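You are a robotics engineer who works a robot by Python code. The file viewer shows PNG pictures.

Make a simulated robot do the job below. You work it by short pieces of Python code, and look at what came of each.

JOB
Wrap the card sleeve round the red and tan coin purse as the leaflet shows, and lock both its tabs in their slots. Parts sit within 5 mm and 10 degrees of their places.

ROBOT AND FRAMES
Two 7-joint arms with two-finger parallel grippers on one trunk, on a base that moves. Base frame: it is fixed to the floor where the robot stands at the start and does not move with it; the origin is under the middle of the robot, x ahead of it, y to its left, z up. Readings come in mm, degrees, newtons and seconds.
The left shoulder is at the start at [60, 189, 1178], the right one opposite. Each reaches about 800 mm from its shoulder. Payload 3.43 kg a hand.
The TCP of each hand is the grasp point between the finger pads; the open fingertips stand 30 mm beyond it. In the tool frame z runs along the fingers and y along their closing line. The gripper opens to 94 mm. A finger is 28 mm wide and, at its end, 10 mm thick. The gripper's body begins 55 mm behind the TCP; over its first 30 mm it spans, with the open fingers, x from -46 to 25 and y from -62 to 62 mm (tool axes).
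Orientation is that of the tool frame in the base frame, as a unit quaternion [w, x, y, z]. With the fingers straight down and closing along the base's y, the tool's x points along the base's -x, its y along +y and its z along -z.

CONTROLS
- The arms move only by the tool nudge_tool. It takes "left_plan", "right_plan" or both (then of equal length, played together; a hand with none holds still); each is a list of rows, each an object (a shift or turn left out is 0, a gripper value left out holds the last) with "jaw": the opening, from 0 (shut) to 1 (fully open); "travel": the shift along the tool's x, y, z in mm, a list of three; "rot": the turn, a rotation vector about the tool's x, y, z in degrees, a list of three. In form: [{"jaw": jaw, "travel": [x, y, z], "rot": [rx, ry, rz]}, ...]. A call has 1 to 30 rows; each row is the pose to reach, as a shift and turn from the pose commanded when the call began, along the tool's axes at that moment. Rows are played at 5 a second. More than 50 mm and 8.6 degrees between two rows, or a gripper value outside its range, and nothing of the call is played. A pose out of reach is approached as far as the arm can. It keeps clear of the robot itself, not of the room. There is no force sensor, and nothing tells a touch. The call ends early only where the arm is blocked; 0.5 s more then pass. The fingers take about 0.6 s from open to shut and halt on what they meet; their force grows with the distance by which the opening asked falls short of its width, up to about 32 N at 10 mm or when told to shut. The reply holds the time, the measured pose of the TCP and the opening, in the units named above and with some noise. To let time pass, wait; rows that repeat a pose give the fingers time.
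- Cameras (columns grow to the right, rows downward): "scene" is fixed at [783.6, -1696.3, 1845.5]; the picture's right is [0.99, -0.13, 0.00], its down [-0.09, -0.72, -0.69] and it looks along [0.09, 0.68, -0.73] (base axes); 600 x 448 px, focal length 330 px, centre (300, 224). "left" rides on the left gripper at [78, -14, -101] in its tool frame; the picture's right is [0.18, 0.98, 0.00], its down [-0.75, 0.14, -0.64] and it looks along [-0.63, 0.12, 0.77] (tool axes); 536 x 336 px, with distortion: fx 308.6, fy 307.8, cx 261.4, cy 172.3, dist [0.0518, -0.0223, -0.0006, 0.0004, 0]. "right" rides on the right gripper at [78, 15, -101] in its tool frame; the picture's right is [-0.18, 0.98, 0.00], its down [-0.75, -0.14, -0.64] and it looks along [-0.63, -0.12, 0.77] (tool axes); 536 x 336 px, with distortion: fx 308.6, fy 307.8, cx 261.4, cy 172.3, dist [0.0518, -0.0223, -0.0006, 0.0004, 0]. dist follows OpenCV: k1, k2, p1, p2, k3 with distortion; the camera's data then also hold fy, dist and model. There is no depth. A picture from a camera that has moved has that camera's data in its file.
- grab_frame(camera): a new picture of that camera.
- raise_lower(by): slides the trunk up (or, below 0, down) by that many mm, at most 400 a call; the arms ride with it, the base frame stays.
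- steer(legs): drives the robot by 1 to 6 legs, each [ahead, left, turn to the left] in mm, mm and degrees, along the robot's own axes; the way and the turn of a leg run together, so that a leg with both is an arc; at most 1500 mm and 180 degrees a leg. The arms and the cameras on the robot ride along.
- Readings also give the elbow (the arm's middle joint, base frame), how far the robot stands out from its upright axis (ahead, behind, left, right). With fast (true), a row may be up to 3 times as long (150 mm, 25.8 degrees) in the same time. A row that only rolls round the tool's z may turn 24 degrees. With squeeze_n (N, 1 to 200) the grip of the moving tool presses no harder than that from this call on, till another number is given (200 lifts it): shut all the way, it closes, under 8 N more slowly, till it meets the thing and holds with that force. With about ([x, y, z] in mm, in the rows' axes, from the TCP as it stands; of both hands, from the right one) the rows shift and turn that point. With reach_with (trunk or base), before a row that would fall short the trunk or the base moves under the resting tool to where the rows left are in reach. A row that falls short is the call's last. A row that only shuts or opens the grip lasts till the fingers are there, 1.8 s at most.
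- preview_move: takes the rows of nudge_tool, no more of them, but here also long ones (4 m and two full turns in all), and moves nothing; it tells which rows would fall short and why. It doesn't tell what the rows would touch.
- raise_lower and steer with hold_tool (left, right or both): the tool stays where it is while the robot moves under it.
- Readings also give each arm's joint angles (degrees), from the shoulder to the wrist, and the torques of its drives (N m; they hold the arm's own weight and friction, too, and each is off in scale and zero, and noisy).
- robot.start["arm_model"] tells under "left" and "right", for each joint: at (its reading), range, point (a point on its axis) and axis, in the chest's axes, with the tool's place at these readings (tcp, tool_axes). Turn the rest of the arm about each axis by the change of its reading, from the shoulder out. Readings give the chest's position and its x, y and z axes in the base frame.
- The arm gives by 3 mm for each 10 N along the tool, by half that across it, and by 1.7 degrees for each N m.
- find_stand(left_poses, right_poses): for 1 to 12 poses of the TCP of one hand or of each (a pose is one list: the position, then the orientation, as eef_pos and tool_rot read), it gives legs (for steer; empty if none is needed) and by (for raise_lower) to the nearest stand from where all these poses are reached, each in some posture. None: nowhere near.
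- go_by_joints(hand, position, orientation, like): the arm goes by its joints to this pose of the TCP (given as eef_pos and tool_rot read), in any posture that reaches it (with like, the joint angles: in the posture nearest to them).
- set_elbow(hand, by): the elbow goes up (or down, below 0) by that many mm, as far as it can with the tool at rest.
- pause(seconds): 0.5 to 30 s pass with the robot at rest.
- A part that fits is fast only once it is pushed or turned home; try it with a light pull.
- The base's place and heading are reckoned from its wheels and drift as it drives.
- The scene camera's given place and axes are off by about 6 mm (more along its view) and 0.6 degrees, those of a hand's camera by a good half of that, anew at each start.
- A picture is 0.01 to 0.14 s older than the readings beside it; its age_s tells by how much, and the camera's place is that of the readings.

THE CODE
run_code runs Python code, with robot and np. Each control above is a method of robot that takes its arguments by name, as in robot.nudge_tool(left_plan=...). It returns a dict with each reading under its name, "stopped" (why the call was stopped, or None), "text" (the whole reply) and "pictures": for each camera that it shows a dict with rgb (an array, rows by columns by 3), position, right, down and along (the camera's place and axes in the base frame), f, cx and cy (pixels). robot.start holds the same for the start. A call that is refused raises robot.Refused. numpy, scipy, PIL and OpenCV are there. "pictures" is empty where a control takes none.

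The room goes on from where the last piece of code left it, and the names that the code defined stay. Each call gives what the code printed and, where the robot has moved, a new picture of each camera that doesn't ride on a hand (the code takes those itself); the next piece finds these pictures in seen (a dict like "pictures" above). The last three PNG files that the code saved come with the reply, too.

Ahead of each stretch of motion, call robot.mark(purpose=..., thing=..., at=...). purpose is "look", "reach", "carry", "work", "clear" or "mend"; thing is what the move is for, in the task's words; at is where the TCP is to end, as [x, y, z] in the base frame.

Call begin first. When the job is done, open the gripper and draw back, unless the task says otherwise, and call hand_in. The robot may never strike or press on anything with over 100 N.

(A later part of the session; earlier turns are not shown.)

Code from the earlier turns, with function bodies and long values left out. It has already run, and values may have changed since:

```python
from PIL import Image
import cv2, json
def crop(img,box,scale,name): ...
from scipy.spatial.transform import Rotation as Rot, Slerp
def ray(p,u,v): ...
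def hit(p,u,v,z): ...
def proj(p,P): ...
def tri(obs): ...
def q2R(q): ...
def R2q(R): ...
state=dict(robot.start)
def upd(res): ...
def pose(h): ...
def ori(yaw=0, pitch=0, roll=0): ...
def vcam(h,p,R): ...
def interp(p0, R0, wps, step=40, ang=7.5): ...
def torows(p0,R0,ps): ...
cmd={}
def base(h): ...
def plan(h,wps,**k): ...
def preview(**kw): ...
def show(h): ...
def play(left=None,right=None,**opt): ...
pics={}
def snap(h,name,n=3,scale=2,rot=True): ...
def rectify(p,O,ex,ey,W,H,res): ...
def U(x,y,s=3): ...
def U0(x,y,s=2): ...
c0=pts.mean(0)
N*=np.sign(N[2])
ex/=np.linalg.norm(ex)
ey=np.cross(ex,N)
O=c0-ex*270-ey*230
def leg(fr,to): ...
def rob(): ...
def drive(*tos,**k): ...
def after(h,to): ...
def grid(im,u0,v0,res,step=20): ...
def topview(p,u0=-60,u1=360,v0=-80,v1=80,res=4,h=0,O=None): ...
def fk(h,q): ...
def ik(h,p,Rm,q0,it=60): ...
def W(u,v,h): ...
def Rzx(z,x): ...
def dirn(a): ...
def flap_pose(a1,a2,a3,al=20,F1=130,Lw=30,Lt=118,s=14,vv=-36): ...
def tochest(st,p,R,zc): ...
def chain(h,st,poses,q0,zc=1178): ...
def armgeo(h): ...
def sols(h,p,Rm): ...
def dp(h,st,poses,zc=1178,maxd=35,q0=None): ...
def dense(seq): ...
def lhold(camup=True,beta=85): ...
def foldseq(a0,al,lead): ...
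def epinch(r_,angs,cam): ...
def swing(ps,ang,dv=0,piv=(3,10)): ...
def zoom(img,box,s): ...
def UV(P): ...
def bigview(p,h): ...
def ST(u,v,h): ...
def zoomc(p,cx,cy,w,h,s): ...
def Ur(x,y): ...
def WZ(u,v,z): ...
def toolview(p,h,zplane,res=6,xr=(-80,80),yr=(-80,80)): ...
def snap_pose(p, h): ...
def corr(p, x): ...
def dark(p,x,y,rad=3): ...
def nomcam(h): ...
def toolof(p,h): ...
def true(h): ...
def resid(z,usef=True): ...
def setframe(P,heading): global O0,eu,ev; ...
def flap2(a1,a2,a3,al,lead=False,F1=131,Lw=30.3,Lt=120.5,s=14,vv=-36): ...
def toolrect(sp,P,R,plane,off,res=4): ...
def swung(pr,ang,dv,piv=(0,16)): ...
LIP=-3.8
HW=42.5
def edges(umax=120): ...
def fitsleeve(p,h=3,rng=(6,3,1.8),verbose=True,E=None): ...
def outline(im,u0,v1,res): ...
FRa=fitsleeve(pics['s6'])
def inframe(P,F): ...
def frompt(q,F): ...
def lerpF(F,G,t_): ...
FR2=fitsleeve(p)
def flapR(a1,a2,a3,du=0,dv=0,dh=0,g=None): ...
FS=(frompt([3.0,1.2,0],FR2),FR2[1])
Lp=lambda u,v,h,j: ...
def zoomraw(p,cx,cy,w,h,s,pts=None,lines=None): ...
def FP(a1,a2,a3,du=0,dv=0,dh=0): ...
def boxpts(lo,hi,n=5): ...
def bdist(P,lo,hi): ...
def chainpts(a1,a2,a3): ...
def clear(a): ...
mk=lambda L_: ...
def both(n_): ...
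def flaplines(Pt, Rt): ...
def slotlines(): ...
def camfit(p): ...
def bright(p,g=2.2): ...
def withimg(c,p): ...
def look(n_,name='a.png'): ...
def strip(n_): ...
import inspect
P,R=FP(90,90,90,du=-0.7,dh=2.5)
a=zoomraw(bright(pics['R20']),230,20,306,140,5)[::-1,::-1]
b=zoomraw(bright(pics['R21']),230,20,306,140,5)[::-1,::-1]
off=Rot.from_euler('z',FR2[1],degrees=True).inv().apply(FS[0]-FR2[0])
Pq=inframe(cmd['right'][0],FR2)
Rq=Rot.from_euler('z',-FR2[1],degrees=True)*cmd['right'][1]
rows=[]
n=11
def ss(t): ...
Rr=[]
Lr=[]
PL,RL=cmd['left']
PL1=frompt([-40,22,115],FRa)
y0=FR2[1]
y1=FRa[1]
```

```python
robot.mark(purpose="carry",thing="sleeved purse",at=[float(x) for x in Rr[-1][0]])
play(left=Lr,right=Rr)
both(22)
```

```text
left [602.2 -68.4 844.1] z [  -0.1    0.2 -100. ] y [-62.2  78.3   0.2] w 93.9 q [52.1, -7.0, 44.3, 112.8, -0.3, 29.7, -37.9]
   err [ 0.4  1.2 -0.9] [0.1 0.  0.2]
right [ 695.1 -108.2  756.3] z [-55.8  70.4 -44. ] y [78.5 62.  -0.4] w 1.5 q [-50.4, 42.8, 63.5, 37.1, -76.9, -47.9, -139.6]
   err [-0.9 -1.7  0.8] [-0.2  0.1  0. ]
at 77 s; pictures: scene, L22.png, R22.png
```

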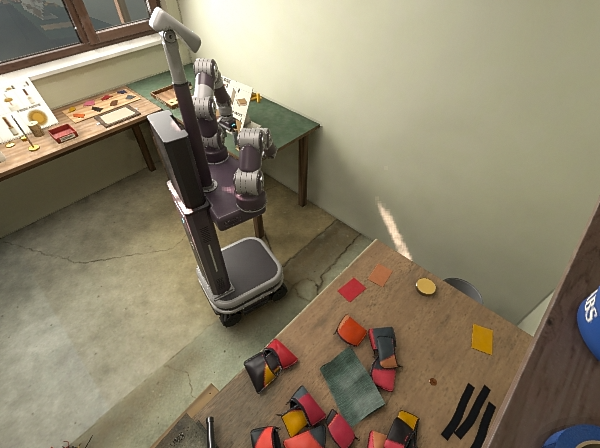

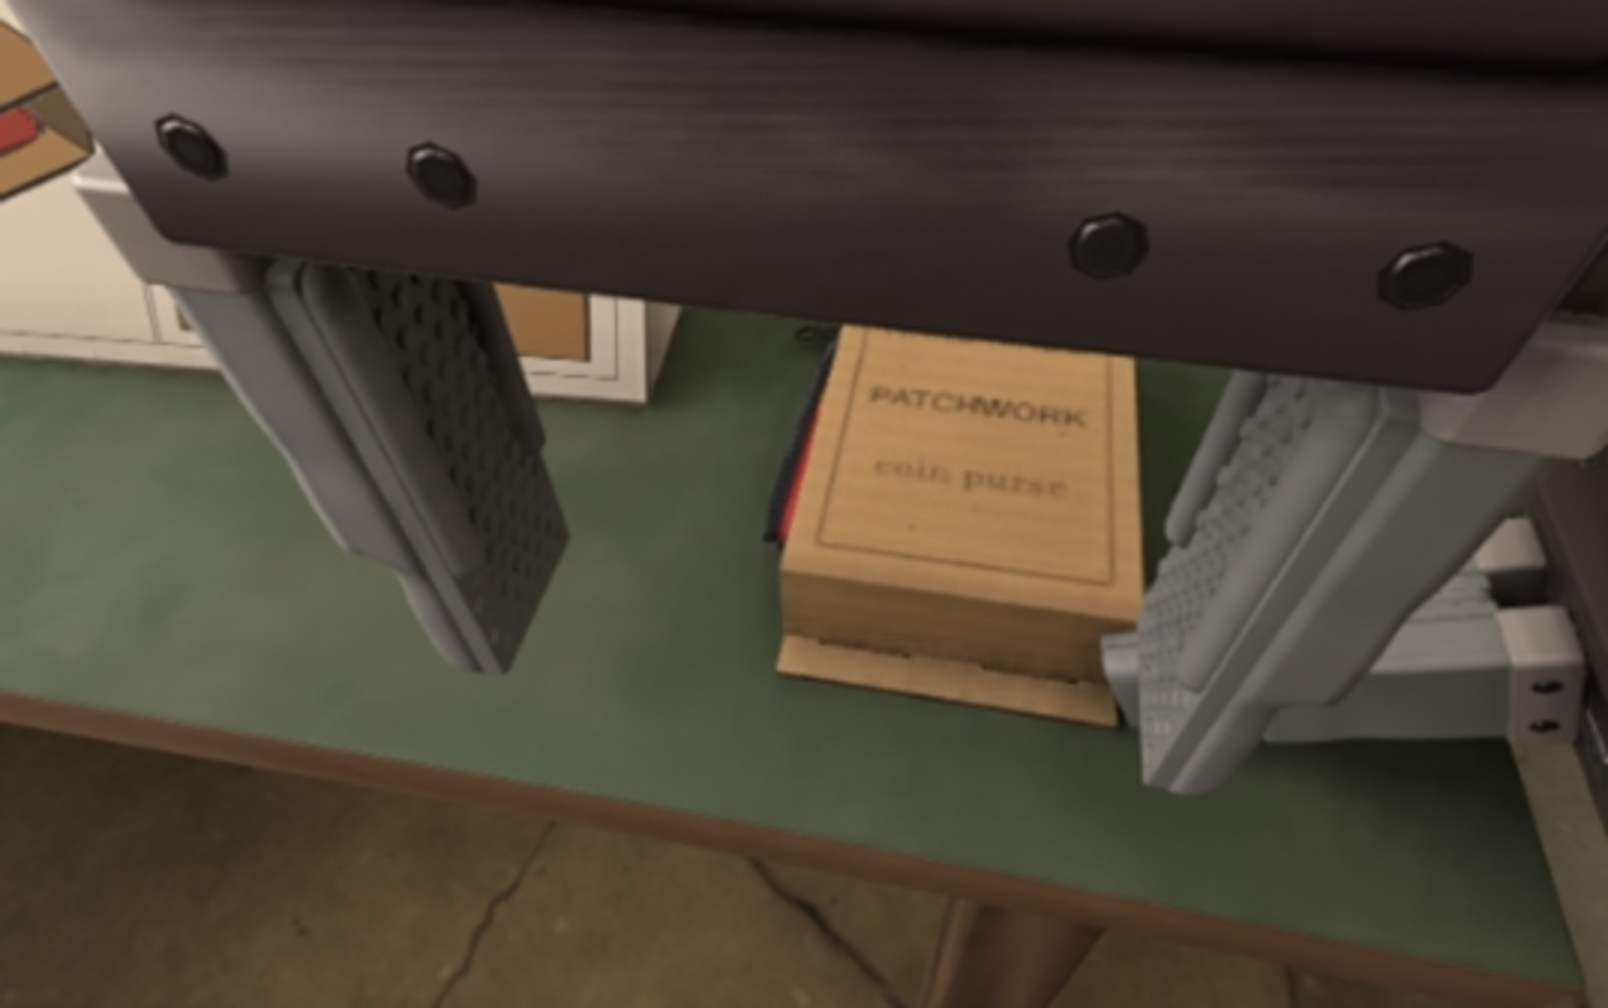

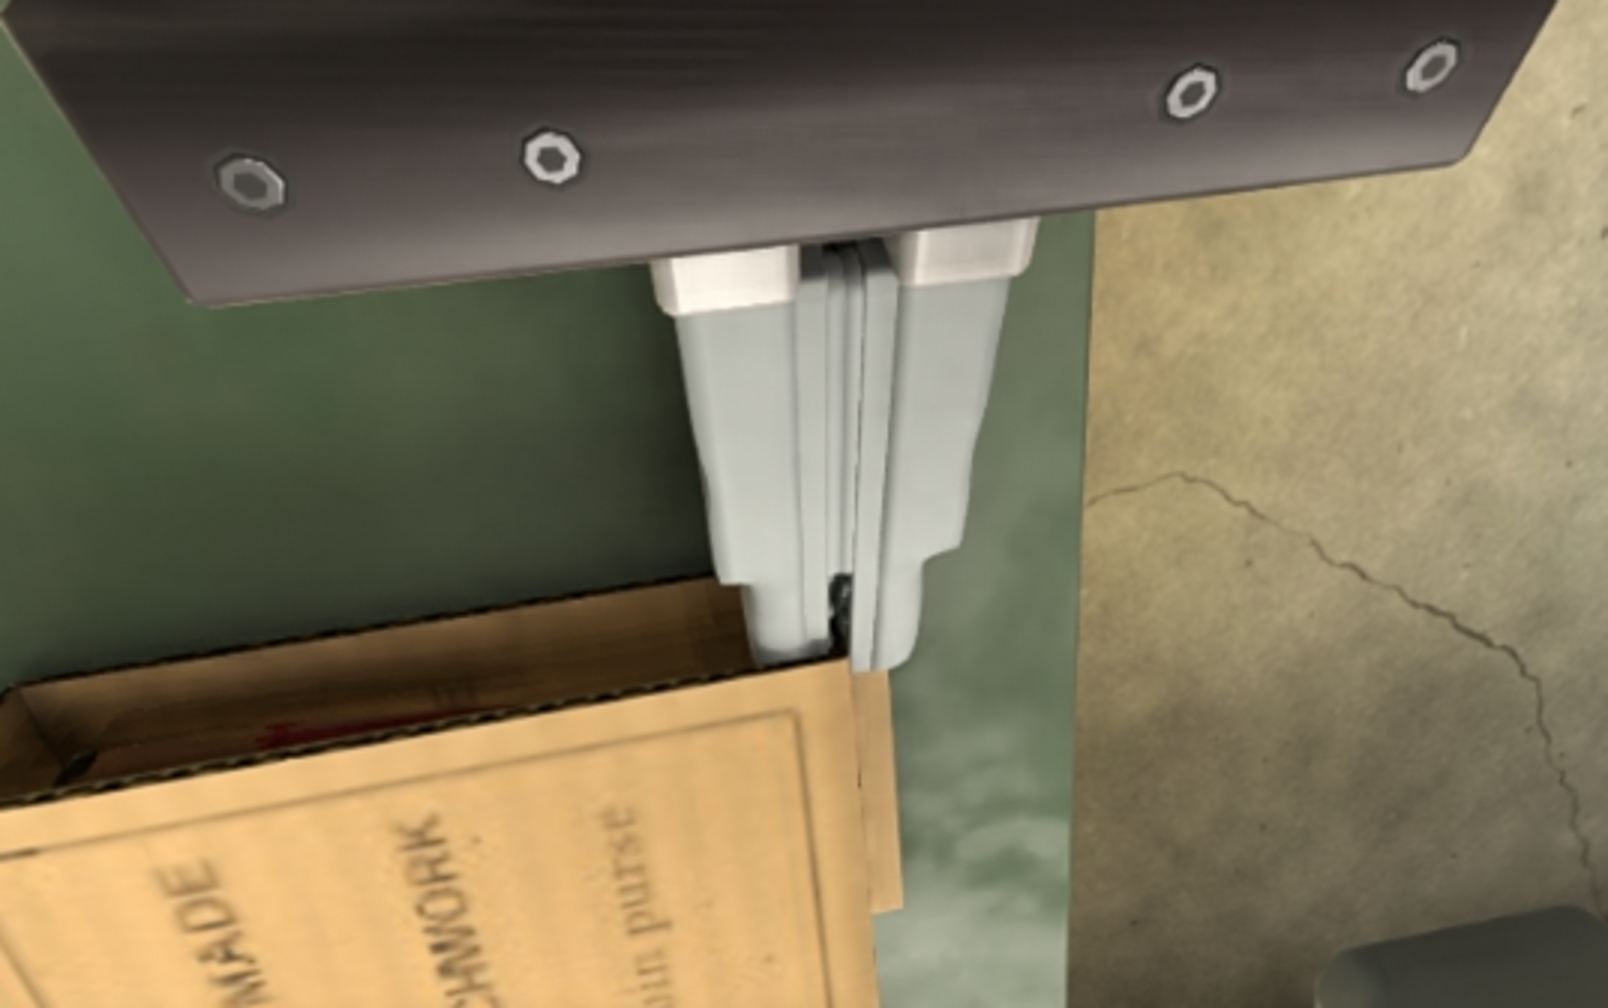

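```python
print(list(pics.keys()))
import types
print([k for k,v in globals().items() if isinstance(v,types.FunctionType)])
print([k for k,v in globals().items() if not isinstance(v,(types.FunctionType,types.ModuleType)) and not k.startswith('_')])
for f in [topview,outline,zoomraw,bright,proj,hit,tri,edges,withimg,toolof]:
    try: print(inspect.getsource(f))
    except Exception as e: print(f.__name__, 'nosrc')
a=zoomraw(pics['R21'],400,95,272,70,5)[::-1,::-1];b=zoomraw(pics['R22'],400,95,272,70,5)[::-1,::-1];c=zoomraw(pics['R20'],400,95,272,70,5)[::-1,::-1]
im=np.vstack([c,a,b]).astype(float)
Image.fromarray((255*(im/255)**0.55).astype(np.uint8)).save('b.png')
```

```text
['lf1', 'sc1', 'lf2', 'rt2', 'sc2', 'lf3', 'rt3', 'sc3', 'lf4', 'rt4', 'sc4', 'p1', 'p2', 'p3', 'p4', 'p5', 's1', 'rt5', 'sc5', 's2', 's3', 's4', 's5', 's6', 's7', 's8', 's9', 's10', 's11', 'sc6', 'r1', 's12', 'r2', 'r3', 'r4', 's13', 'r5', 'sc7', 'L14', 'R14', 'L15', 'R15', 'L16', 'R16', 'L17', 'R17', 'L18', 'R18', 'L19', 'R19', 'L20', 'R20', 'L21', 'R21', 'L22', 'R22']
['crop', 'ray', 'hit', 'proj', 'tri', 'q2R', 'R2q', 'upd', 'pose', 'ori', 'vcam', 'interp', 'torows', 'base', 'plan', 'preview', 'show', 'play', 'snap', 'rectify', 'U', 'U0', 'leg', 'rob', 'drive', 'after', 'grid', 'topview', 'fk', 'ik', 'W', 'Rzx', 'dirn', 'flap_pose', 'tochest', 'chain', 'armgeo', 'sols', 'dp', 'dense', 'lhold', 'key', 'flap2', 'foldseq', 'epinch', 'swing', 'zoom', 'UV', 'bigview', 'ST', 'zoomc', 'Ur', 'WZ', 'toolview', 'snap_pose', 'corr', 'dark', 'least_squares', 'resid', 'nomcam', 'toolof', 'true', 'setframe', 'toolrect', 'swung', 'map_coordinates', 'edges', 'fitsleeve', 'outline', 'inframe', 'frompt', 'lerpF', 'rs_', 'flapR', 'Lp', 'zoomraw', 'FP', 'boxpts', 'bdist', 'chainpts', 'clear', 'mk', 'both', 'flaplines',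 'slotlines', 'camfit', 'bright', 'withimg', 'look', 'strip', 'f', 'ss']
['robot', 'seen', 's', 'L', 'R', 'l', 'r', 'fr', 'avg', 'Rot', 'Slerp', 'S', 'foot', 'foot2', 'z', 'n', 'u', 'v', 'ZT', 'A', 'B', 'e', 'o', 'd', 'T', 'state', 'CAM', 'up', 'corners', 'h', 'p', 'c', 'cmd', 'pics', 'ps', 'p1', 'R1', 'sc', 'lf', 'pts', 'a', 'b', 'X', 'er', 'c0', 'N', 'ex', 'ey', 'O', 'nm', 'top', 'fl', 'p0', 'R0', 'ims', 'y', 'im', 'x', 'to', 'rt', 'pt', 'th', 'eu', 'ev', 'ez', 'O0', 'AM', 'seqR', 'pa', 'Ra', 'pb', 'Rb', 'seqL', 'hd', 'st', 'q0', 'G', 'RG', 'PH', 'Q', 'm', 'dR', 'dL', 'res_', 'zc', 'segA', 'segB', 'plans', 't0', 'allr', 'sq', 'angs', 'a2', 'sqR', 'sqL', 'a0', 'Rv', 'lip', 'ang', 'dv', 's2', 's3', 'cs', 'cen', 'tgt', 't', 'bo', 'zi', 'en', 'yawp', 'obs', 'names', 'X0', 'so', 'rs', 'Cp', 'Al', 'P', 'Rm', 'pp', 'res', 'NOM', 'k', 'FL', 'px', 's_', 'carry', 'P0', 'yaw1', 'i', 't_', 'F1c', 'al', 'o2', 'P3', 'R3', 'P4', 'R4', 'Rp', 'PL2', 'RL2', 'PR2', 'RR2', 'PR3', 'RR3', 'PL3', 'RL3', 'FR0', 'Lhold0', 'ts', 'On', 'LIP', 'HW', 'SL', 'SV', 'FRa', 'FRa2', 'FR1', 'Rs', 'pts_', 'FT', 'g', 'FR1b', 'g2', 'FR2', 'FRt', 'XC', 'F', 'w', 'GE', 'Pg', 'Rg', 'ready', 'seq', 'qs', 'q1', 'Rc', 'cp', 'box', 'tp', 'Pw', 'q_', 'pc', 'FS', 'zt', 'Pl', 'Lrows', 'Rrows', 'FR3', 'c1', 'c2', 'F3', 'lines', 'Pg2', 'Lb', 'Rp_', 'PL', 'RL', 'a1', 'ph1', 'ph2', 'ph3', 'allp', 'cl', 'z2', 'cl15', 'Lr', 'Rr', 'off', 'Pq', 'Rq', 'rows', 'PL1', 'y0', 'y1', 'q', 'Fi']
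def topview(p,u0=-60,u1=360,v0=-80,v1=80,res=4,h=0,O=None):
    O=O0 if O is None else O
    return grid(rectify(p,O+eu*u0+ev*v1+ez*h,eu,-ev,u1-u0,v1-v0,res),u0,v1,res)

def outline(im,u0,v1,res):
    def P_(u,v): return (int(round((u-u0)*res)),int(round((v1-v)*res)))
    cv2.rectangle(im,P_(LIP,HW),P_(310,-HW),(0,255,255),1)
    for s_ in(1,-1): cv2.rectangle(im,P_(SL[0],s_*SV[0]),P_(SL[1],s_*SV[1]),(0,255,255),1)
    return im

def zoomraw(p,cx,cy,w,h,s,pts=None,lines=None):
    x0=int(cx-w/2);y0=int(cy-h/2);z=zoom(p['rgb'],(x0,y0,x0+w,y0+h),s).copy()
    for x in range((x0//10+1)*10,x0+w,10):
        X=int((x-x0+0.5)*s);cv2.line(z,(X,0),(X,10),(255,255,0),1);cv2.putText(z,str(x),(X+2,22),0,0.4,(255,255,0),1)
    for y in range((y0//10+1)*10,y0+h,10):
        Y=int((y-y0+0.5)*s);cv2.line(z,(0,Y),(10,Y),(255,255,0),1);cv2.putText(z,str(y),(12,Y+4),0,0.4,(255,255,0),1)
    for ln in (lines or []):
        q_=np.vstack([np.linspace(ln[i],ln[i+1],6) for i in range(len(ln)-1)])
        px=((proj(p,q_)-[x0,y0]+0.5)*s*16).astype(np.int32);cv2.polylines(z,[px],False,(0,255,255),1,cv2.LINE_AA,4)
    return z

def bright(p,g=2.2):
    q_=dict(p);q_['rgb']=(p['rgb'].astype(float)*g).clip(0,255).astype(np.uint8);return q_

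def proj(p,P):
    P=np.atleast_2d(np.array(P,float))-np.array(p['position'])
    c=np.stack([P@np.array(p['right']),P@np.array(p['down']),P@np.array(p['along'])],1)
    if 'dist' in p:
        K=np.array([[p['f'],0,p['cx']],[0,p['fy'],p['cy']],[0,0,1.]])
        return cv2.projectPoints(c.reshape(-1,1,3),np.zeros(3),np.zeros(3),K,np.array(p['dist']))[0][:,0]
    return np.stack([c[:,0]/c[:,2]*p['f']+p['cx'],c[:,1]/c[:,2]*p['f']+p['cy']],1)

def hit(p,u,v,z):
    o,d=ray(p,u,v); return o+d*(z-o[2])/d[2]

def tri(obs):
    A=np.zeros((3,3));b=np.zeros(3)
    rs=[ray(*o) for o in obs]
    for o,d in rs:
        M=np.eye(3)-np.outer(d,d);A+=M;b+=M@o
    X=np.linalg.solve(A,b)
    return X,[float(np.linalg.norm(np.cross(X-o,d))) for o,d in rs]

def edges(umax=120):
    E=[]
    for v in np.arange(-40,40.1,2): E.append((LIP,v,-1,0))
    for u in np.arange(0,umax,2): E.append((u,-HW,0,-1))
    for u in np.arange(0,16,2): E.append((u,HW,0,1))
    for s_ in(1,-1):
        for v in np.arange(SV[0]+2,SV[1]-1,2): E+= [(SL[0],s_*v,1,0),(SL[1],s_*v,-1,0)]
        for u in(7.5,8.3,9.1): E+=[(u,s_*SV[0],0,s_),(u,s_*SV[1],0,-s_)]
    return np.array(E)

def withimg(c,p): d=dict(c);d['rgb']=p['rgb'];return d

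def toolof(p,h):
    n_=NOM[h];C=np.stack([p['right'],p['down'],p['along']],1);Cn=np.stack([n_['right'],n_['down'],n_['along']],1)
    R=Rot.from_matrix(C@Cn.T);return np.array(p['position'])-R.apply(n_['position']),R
at 77 s; pictures: b.png
```

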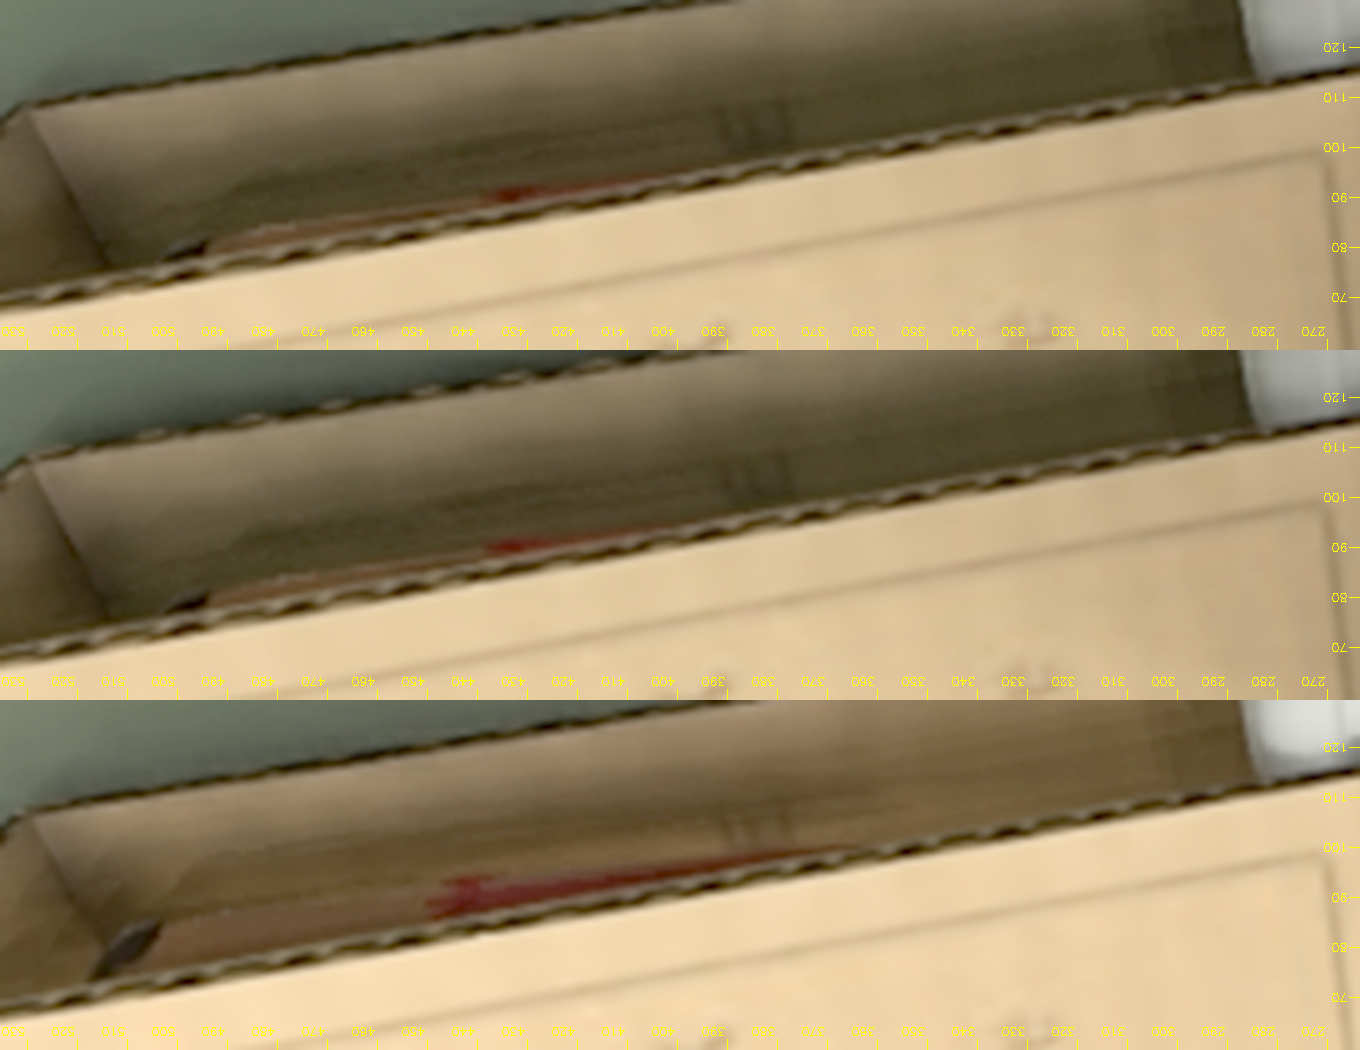

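```python
for k in ['cen','tgt','bo','zi','en','yawp','XC','FRa2','FR0','FR1','FR2','FR3','LIP','HW','SL','SV']: print(k,globals()[k])
for k in pics:
    p=pics[k];print(k,np.round(p['position']),np.round(p['along'],2))
ims=[cv2.resize(np.ascontiguousarray(pics[k]['rgb'][::-1,::-1]),(536,336)) for k in ['s1','s2','s3','s4','s5','s6','s7','s8','s9','s10','s11','s12','s13','r1','r2']]
for i,k in enumerate(['s1','s2','s3','s4','s5','s6','s7','s8','s9','s10','s11','s12','s13','r1','r2']): cv2.putText(ims[i],k,(5,20),0,0.7,(255,255,0),2)
Image.fromarray(np.vstack([np.hstack(ims[i:i+3]) for i in range(0,15,3)])).save('a.png')
```

```text
cen [100.2 824.5 739. ]
tgt [136.1 843.9 864. ]
bo [array([ 30.4, 857.9, 732. ]), array([ 50.5, 871.2, 732. ]), array([ 82.6, 890.6, 732. ]), array([105.1, 903.7, 732. ])]
zi [array([ 85.6, 794.1, 736. ]), array([110. , 809.5, 736. ]), array([134.4, 826.5, 736. ]), array([152.2, 840.3, 736. ])]
en [array([ 43.3, 812.9, 732. ]), array([130.5, 882.5, 732. ])]
yawp 212.7
XC {'left': array([ 0.9,  1.5,  4.1, -0.1, -0. ,  0.1]), 'right': array([ 0.3, -5.2,  0.8,  0.1, -0.1, -0.2])}
FRa2 (array([647.7, -61.8, 730. ]), np.float64(38.26282799021889))
FR0 (array([646.9, -61.3, 730. ]), 38.3)
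FR1 (array([652.8, -73.7, 730. ]), np.float64(34.45578698295328))
FR2 (array([662. , -83.7, 730. ]), np.float64(20.666381004150438))
FR3 (array([662.3, -83.4, 730. ]), np.float64(20.711618665455113))
LIP -3.8
HW 42.5
SL (6.0, 10.6)
SV (9.2, 33.0)
lf1 [ 283.   63. 1018.] [ 0.7  0.7 -0.3]
sc1 [  784. -1696.  1846.] [ 0.1  0.7 -0.7]
lf2 [ 400. -116. 1017.] [ 0.8  0.6 -0.3]
rt2 [ 337. -291. 1043.] [ 0.6 -0.2 -0.8]
sc2 [  784. -1696.  1846.] [ 0.1  0.7 -0.7]
lf3 [ 660. -957. 1019.] [ 0.7 -0.7 -0.3]
rt3 [ 478. -918. 1044.] [-0.1 -0.6 -0.8]
sc3 [  784. -1696.  1846.] [ 0.1  0.7 -0.7]
lf4 [ 313.  425. 1018.] [ 0.1  0.9 -0.3]
rt4 [ 397.  259. 1044.] [ 0.6  0.3 -0.8]
sc4 [  784. -1696.  1846.] [ 0.1  0.7 -0.7]
p1 [186. 907. 964.] [-0.4 -0.5 -0.8]
p2 [148. 897. 891.] [-0.5 -0.4 -0.8]
p3 [147. 900. 860.] [-0.5 -0.4 -0.8]
p4 [148. 902. 861.] [-0.5 -0.4 -0.8]
p5 [ -37.  728. 1105.] [ 0.3  0.6 -0.8]
s1 [ 528.   24. 1105.] [ 0.5  0.5 -0.8]
rt5 [ 835. -535. 1044.] [ 0.6  0.1 -0.8]
sc5 [  784. -1696.  1846.] [ 0.1  0.7 -0.7]
s2 [527.  22. 930.] [ 0.5  0.5 -0.8]
s3 [641. -63. 872.] [ 0.5  0.4 -0.8]
s4 [641. -62. 864.] [ 0.5  0.4 -0.8]
s5 [641. -62. 864.] [ 0.5  0.4 -0.8]
s6 [ 576. -114.  917.] [ 0.4  0.5 -0.8]
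s7 [ 578. -113.  864.] [ 0.4  0.5 -0.8]
s8 [ 572. -108.  862.] [ 0.6  0.3 -0.8]
s9 [ 595. -128.  870.] [ 0.5  0.5 -0.8]
s10 [ 600. -126.  861.] [ 0.5  0.5 -0.8]
s11 [ 598. -122.  860.] [ 0.5  0.3 -0.8]
sc6 [  784. -1696.  1846.] [ 0.1  0.7 -0.7]
r1 [ 861. -208.  816.] [ 0.7  0.7 -0.1]
s12 [ 578. -111.  864.] [ 0.6  0.3 -0.8]
r2 [ 869. -152.  746.] [ 0.7  0.7 -0.1]
r3 [ 871. -135.  748.] [ 0.7  0.7 -0.1]
r4 [ 871. -135.  748.] [ 0.7  0.7 -0.1]
s13 [ 579. -111.  864.] [ 0.6  0.3 -0.8]
r5 [ 817. -156.  774.] [-0.1  0.4  0.9]
sc7 [  784. -1696.  1846.] [ 0.1  0.7 -0.7]
L14 [ 579. -112.  864.] [ 0.6  0.3 -0.8]
R14 [ 857. -139.  905.] [-0.8  0.1 -0.5]
L15 [ 579. -112.  863.] [ 0.6  0.3 -0.8]
R15 [ 740. -183.  883.] [-0.3  0.3 -0.9]
L16 [ 578. -112.  863.] [ 0.6  0.3 -0.8]
R16 [ 728. -188.  876.] [-0.3  0.3 -0.9]
L17 [ 578. -112.  863.] [ 0.6  0.3 -0.8]
R17 [ 729. -188.  871.] [-0.3  0.3 -0.9]
L18 [ 578. -112.  863.] [ 0.6  0.3 -0.8]
R18 [ 728. -187.  869.] [-0.3  0.3 -0.9]
L19 [ 578. -112.  863.] [ 0.6  0.3 -0.8]
R19 [ 729. -187.  869.] [-0.3  0.3 -0.9]
L20 [ 578. -112.  863.] [ 0.6  0.3 -0.8]
R20 [ 729. -187.  869.] [-0.3  0.3 -0.9]
L21 [ 578. -112.  871.] [ 0.6  0.3 -0.8]
R21 [ 730. -189.  876.] [-0.3  0.3 -0.9]
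L22 [ 550. -130.  945.] [ 0.4  0.5 -0.8]
R22 [ 743. -141.  870.] [-0.3  0.2 -0.9]
at 77 s; pictures: a.png
```

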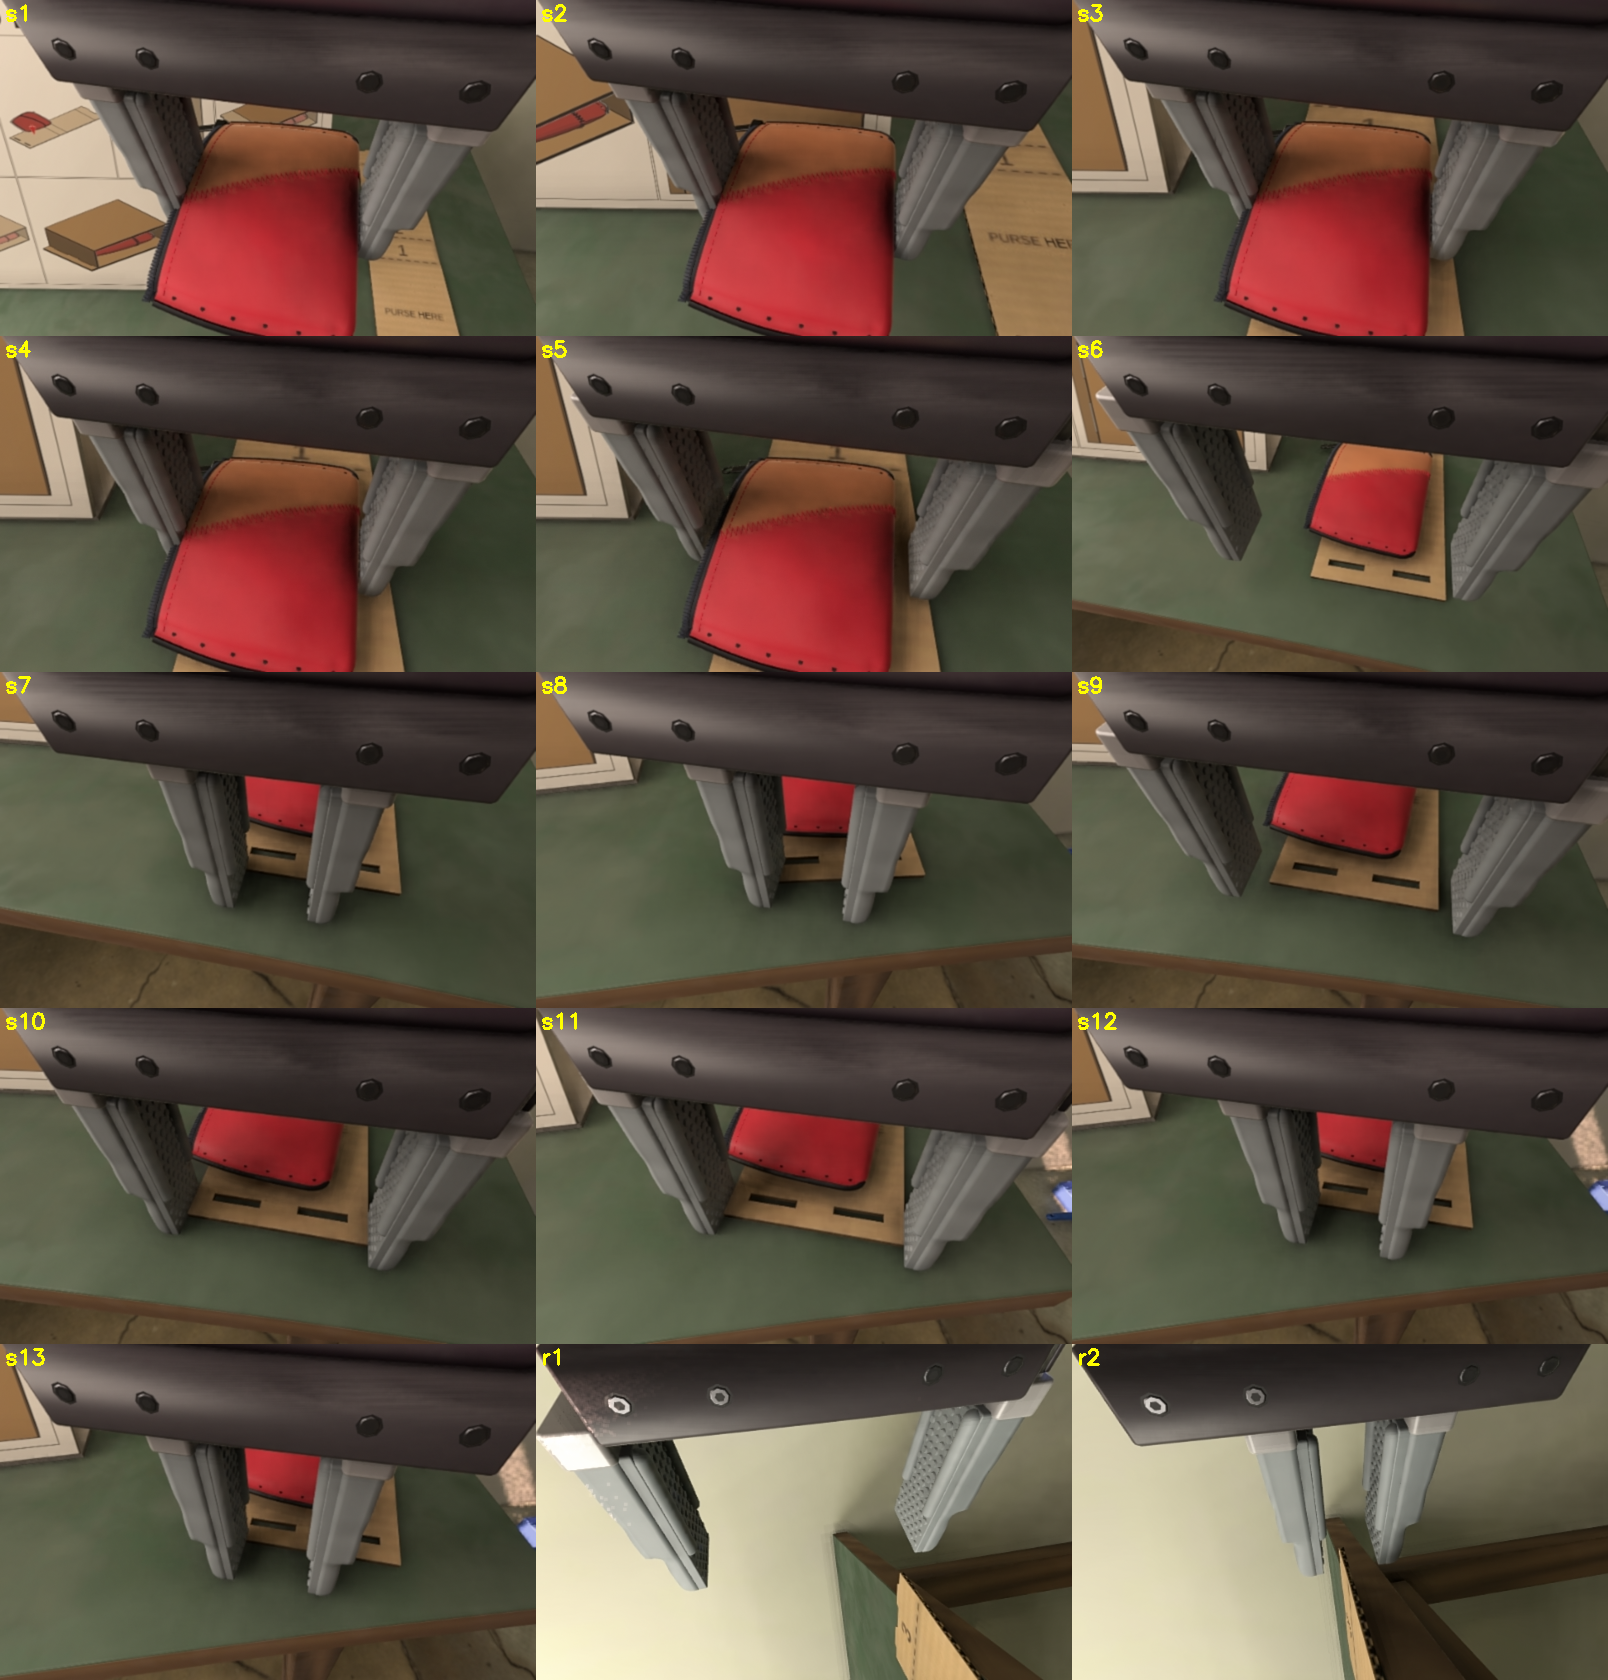

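```python
setframe(*FRa);F6=fitsleeve(pics['s6'])
t6=topview(pics['s6'],-15,145,-60,85,res=8,h=12)
setframe(*FRa)
E=[(LIP,v,-1,0) for v in np.arange(-38,40.1,2)]+[(u,HW,0,1) for u in np.arange(-2.5,6,0.7)]+[(u,-HW,0,-1) for u in np.arange(-2.5,6,0.7)]
F22=fitsleeve(pics['L22'],E=np.array(E))
t22=topview(pics['L22'],-15,145,-60,85,res=8,h=12)
g=lambda im,k=0.65:(255*(im/255.)**k).astype(np.uint8)
Image.fromarray(g(np.vstack([t6[:520],t22[:520]]))).save('a.png')
Image.fromarray(g(zoomraw(pics['L22'],220,160,170,160,8,lines=[[W(LIP,-HW,3),W(LIP,HW,3),W(131,HW,3)],[W(6.8,-HW,3),W(6.8,HW,3),W(6.8,HW,35),W(6.8,-HW,35),W(6.8,-HW,3)],[W(6.8,HW,35),W(131,HW,35)],[W(6.8,-HW,35),W(131,-HW,35)]])[::-1,::-1])).save('b.png')
```

```text
sleeve [646.9 -62.1 730. ] 38.25 n 165 med res 0.08
sleeve [646.8 -65.3 730. ] 38.65 n 60 med res 0.05
at 77 s; pictures: a.png, b.png
```

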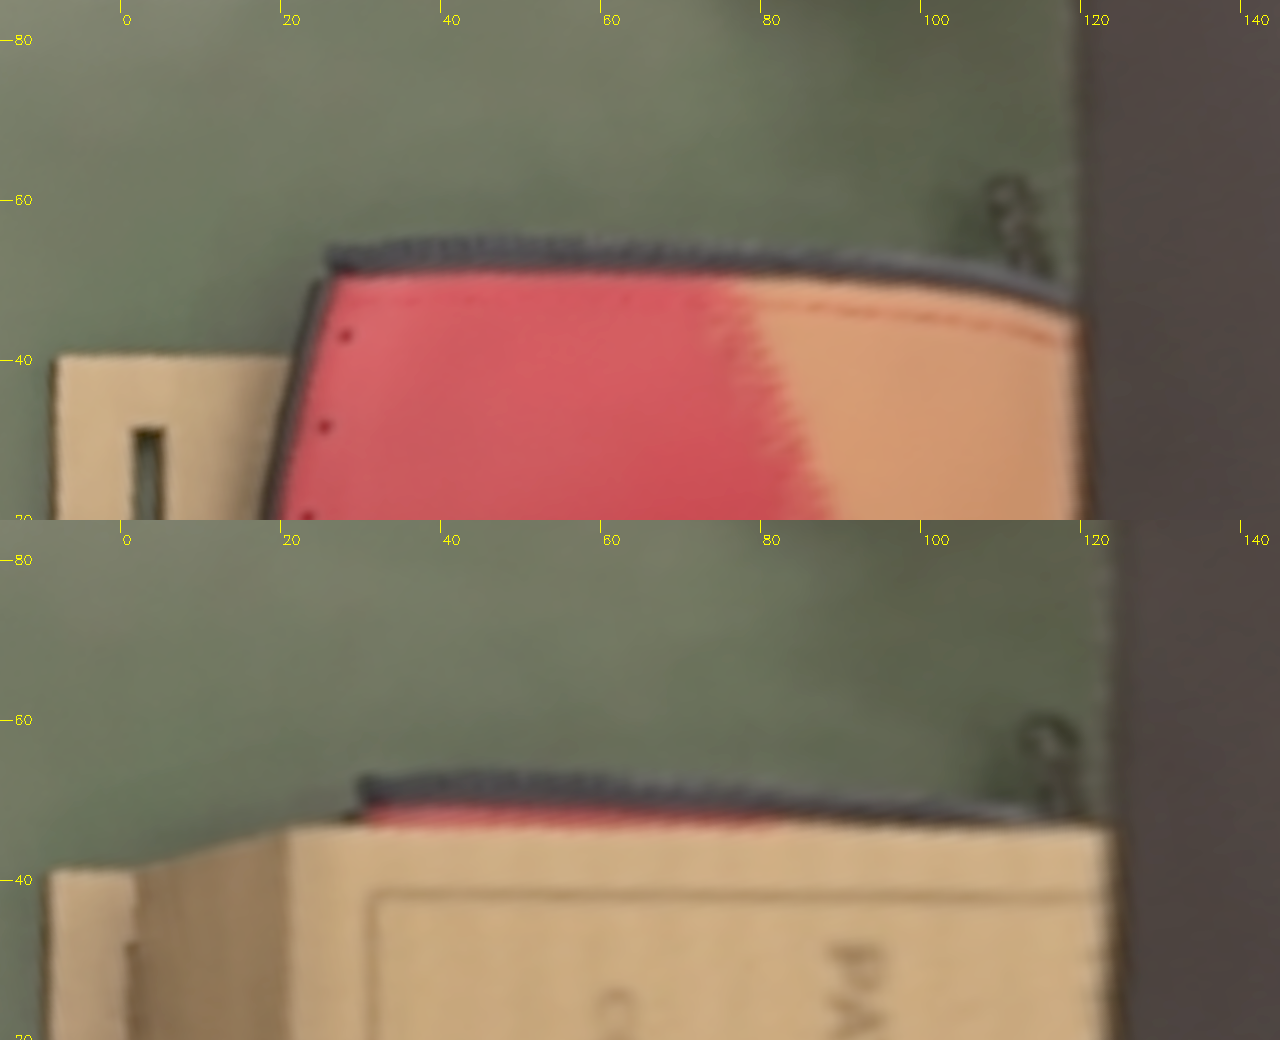

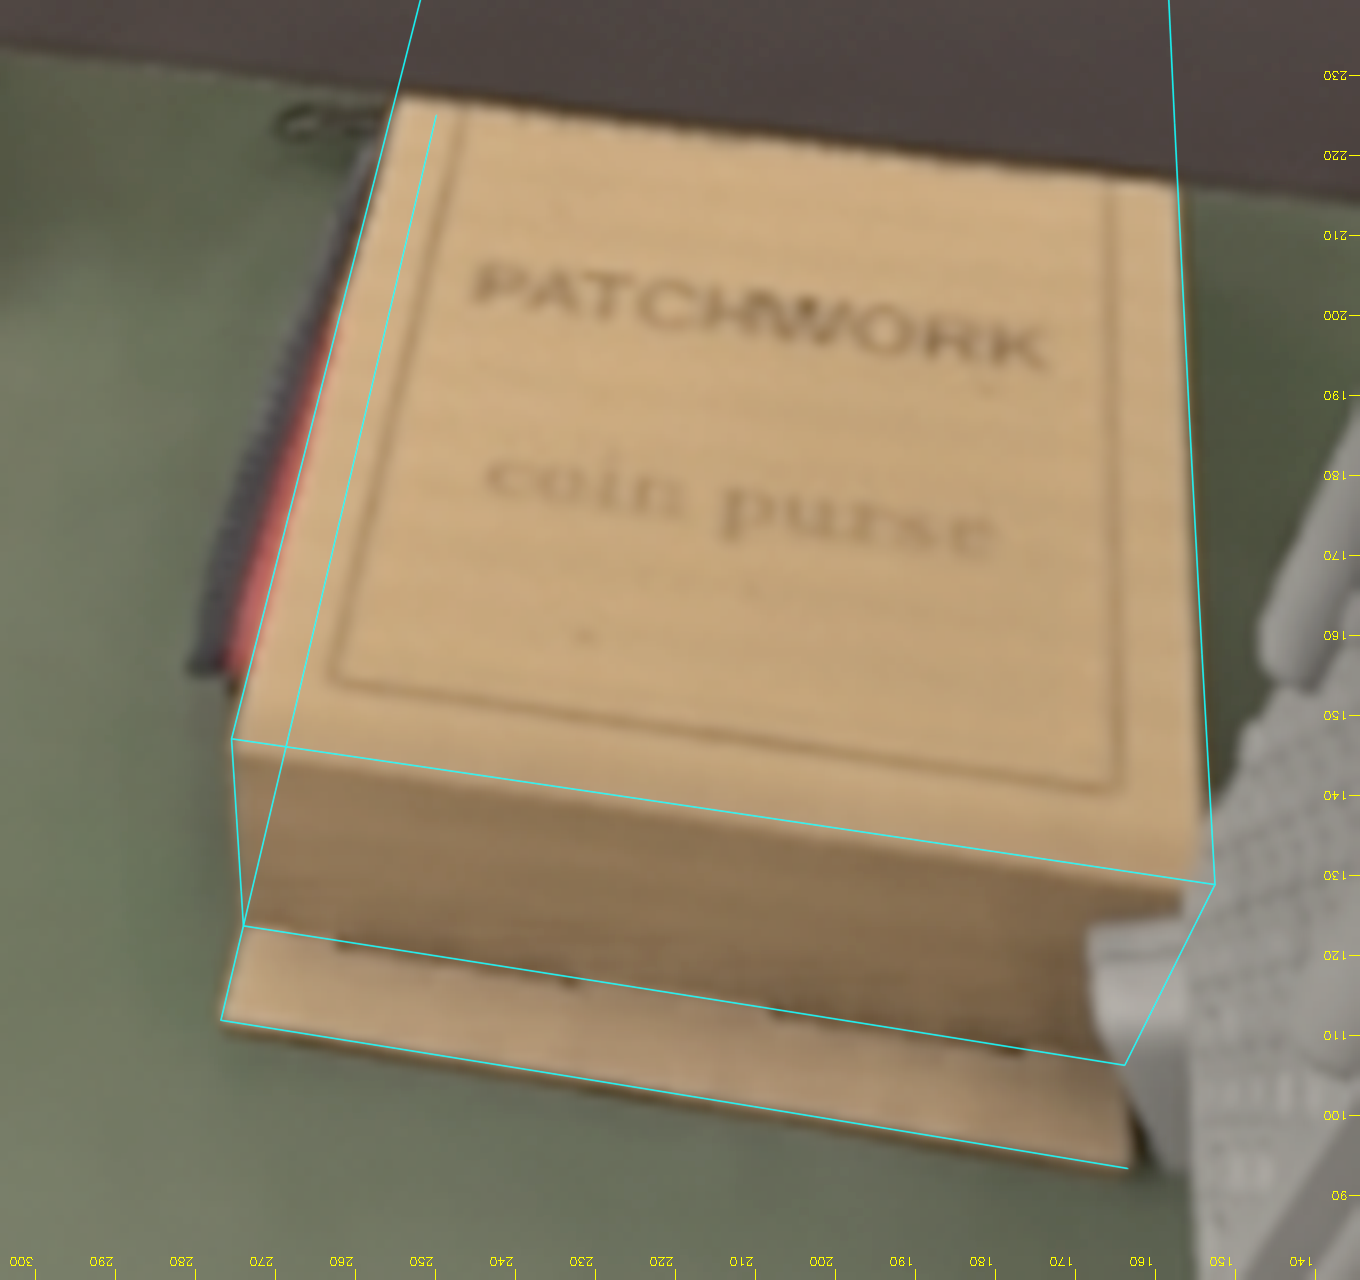

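```python
print(O,ex,ey,N,c0)
ims=[]
for k in ['lf1','lf2','s1','s2']:
    im=np.ascontiguousarray(pics[k]['rgb'][::-1,::-1]);ims.append(cv2.resize(im,None,fx=1.6,fy=1.6,interpolation=cv2.INTER_CUBIC))
Image.fromarray(np.vstack([np.hstack(ims[:2]),np.hstack(ims[2:])])).save('a.png')
import os;print(sorted(os.listdir('.')))
```

```text
[ 439.6  539.5 1022.3] [ 0.7 -0.7  0. ] [-0.4 -0.4 -0.9] [-0.6 -0.6  0.5] [550.8 266.8 824.7]
['.link', '.mark', '.new', '.shown', 'L14.png', 'L15.png', 'L16.png', 'L17.png', 'L18.png', 'L19.png', 'L20.png', 'L21.png', 'L22.png', 'R14.png', 'R15.png', 'R16.png', 'R17.png', 'R18.png', 'R19.png', 'R20.png', 'R21.png', 'R22.png', 'a.png', 'b.png', 'c.png', 'l0.png', 'lf1.png', 'lf2.png', 'lf3.png', 'lf4.png', 'now.json', 'p1.png', 'p2.png', 'p3.png', 'p4.png', 'p5.png', 'pics', 'printed.txt', 'r0.png', 'r1.png', 'r2.png', 'r3.png', 'r4.png', 'r5.png', 'rt2.png', 'rt3.png', 'rt4.png', 'rt5.png', 's1.png', 's10.png', 's11.png', 's12.png', 's13.png', 's2.png', 's3.png', 's4.png', 's5.png', 's6.png', 's7.png', 's8.png', 's9.png', 'sc1.png', 'sc2.png', 'sc3.png', 'sc4.png', 'sc5.png', 'sc6.png', 'sc7.png', 'scene0.png']
at 77 s; pictures: a.png
```

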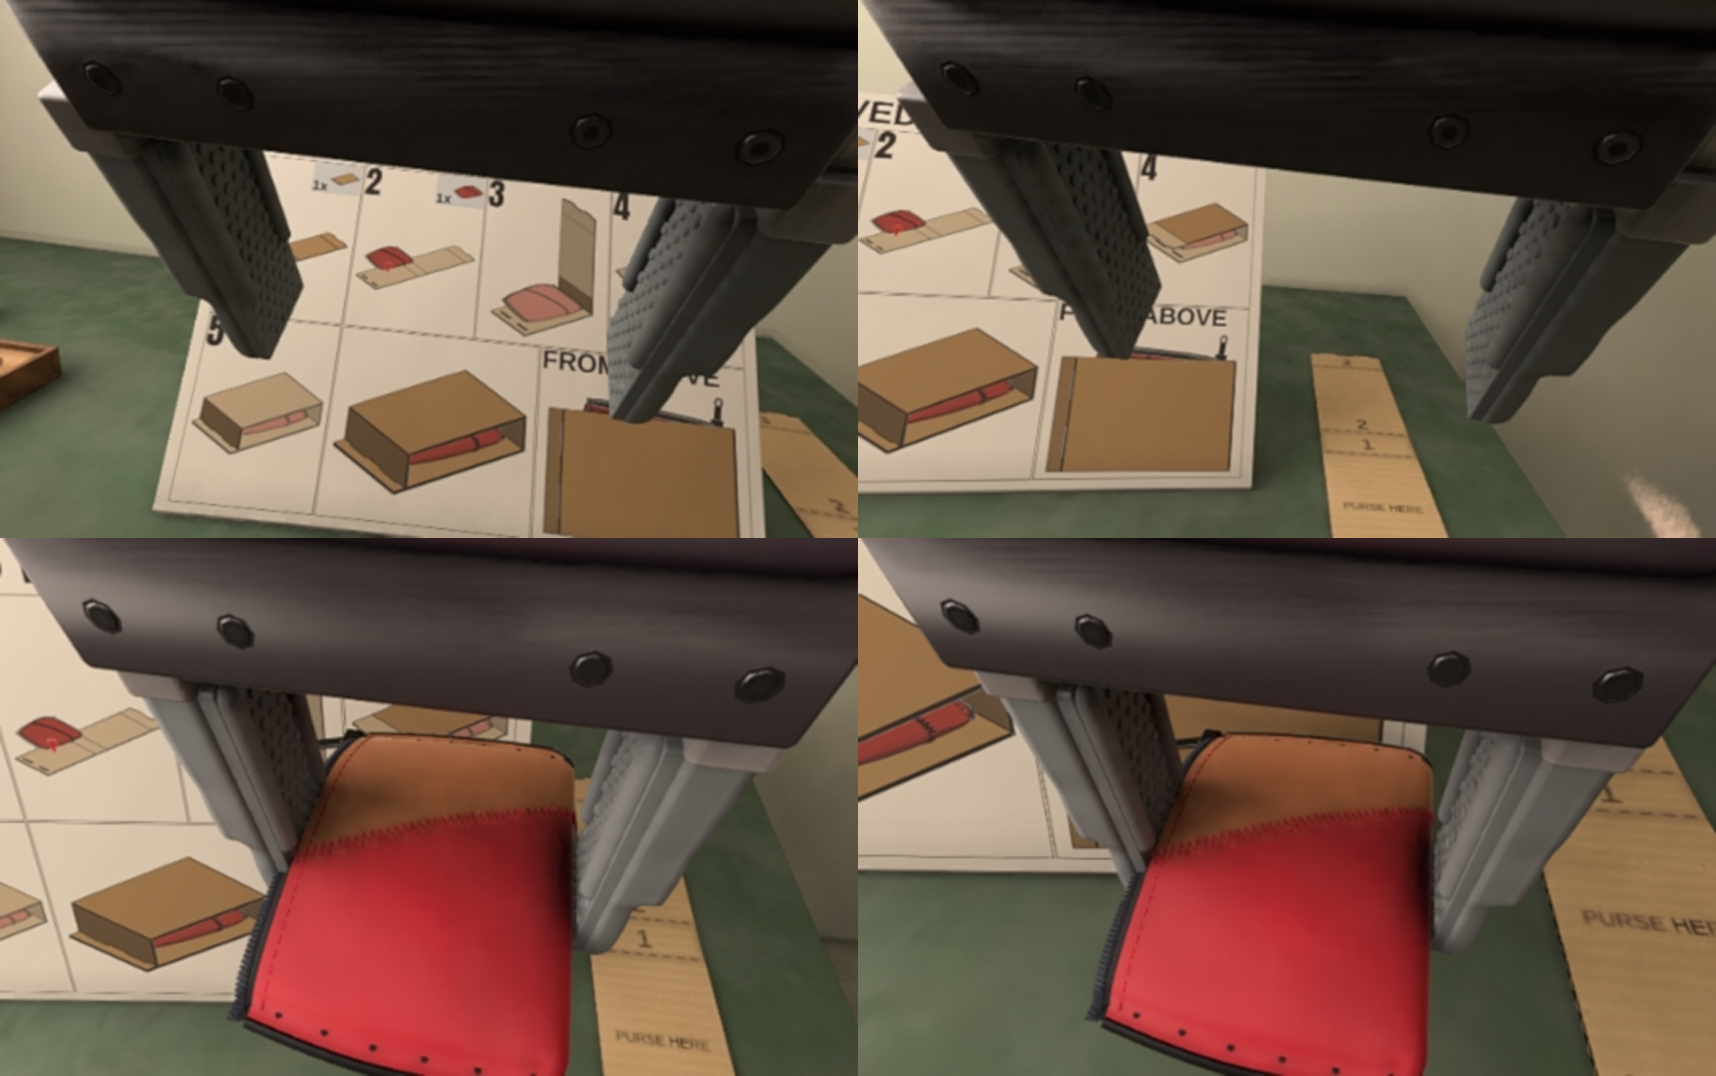

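```python
r1=rectify(pics['lf1'],O+ex*190+ey*200,ex,ey,170,150,6);r2=rectify(pics['lf2'],O+ex*190+ey*200,ex,ey,170,150,6)
Image.fromarray(np.hstack([r1,r2])).save('a.png')
z1=zoomraw(pics['lf1'],135,48,150,96,10);z2=zoomraw(pics['lf2'],357,85,150,110,10)
Image.fromarray(z1).save('b.png');Image.fromarray(z2).save('c.png')
```

```text
at 77 s; pictures: b.png, c.png
```

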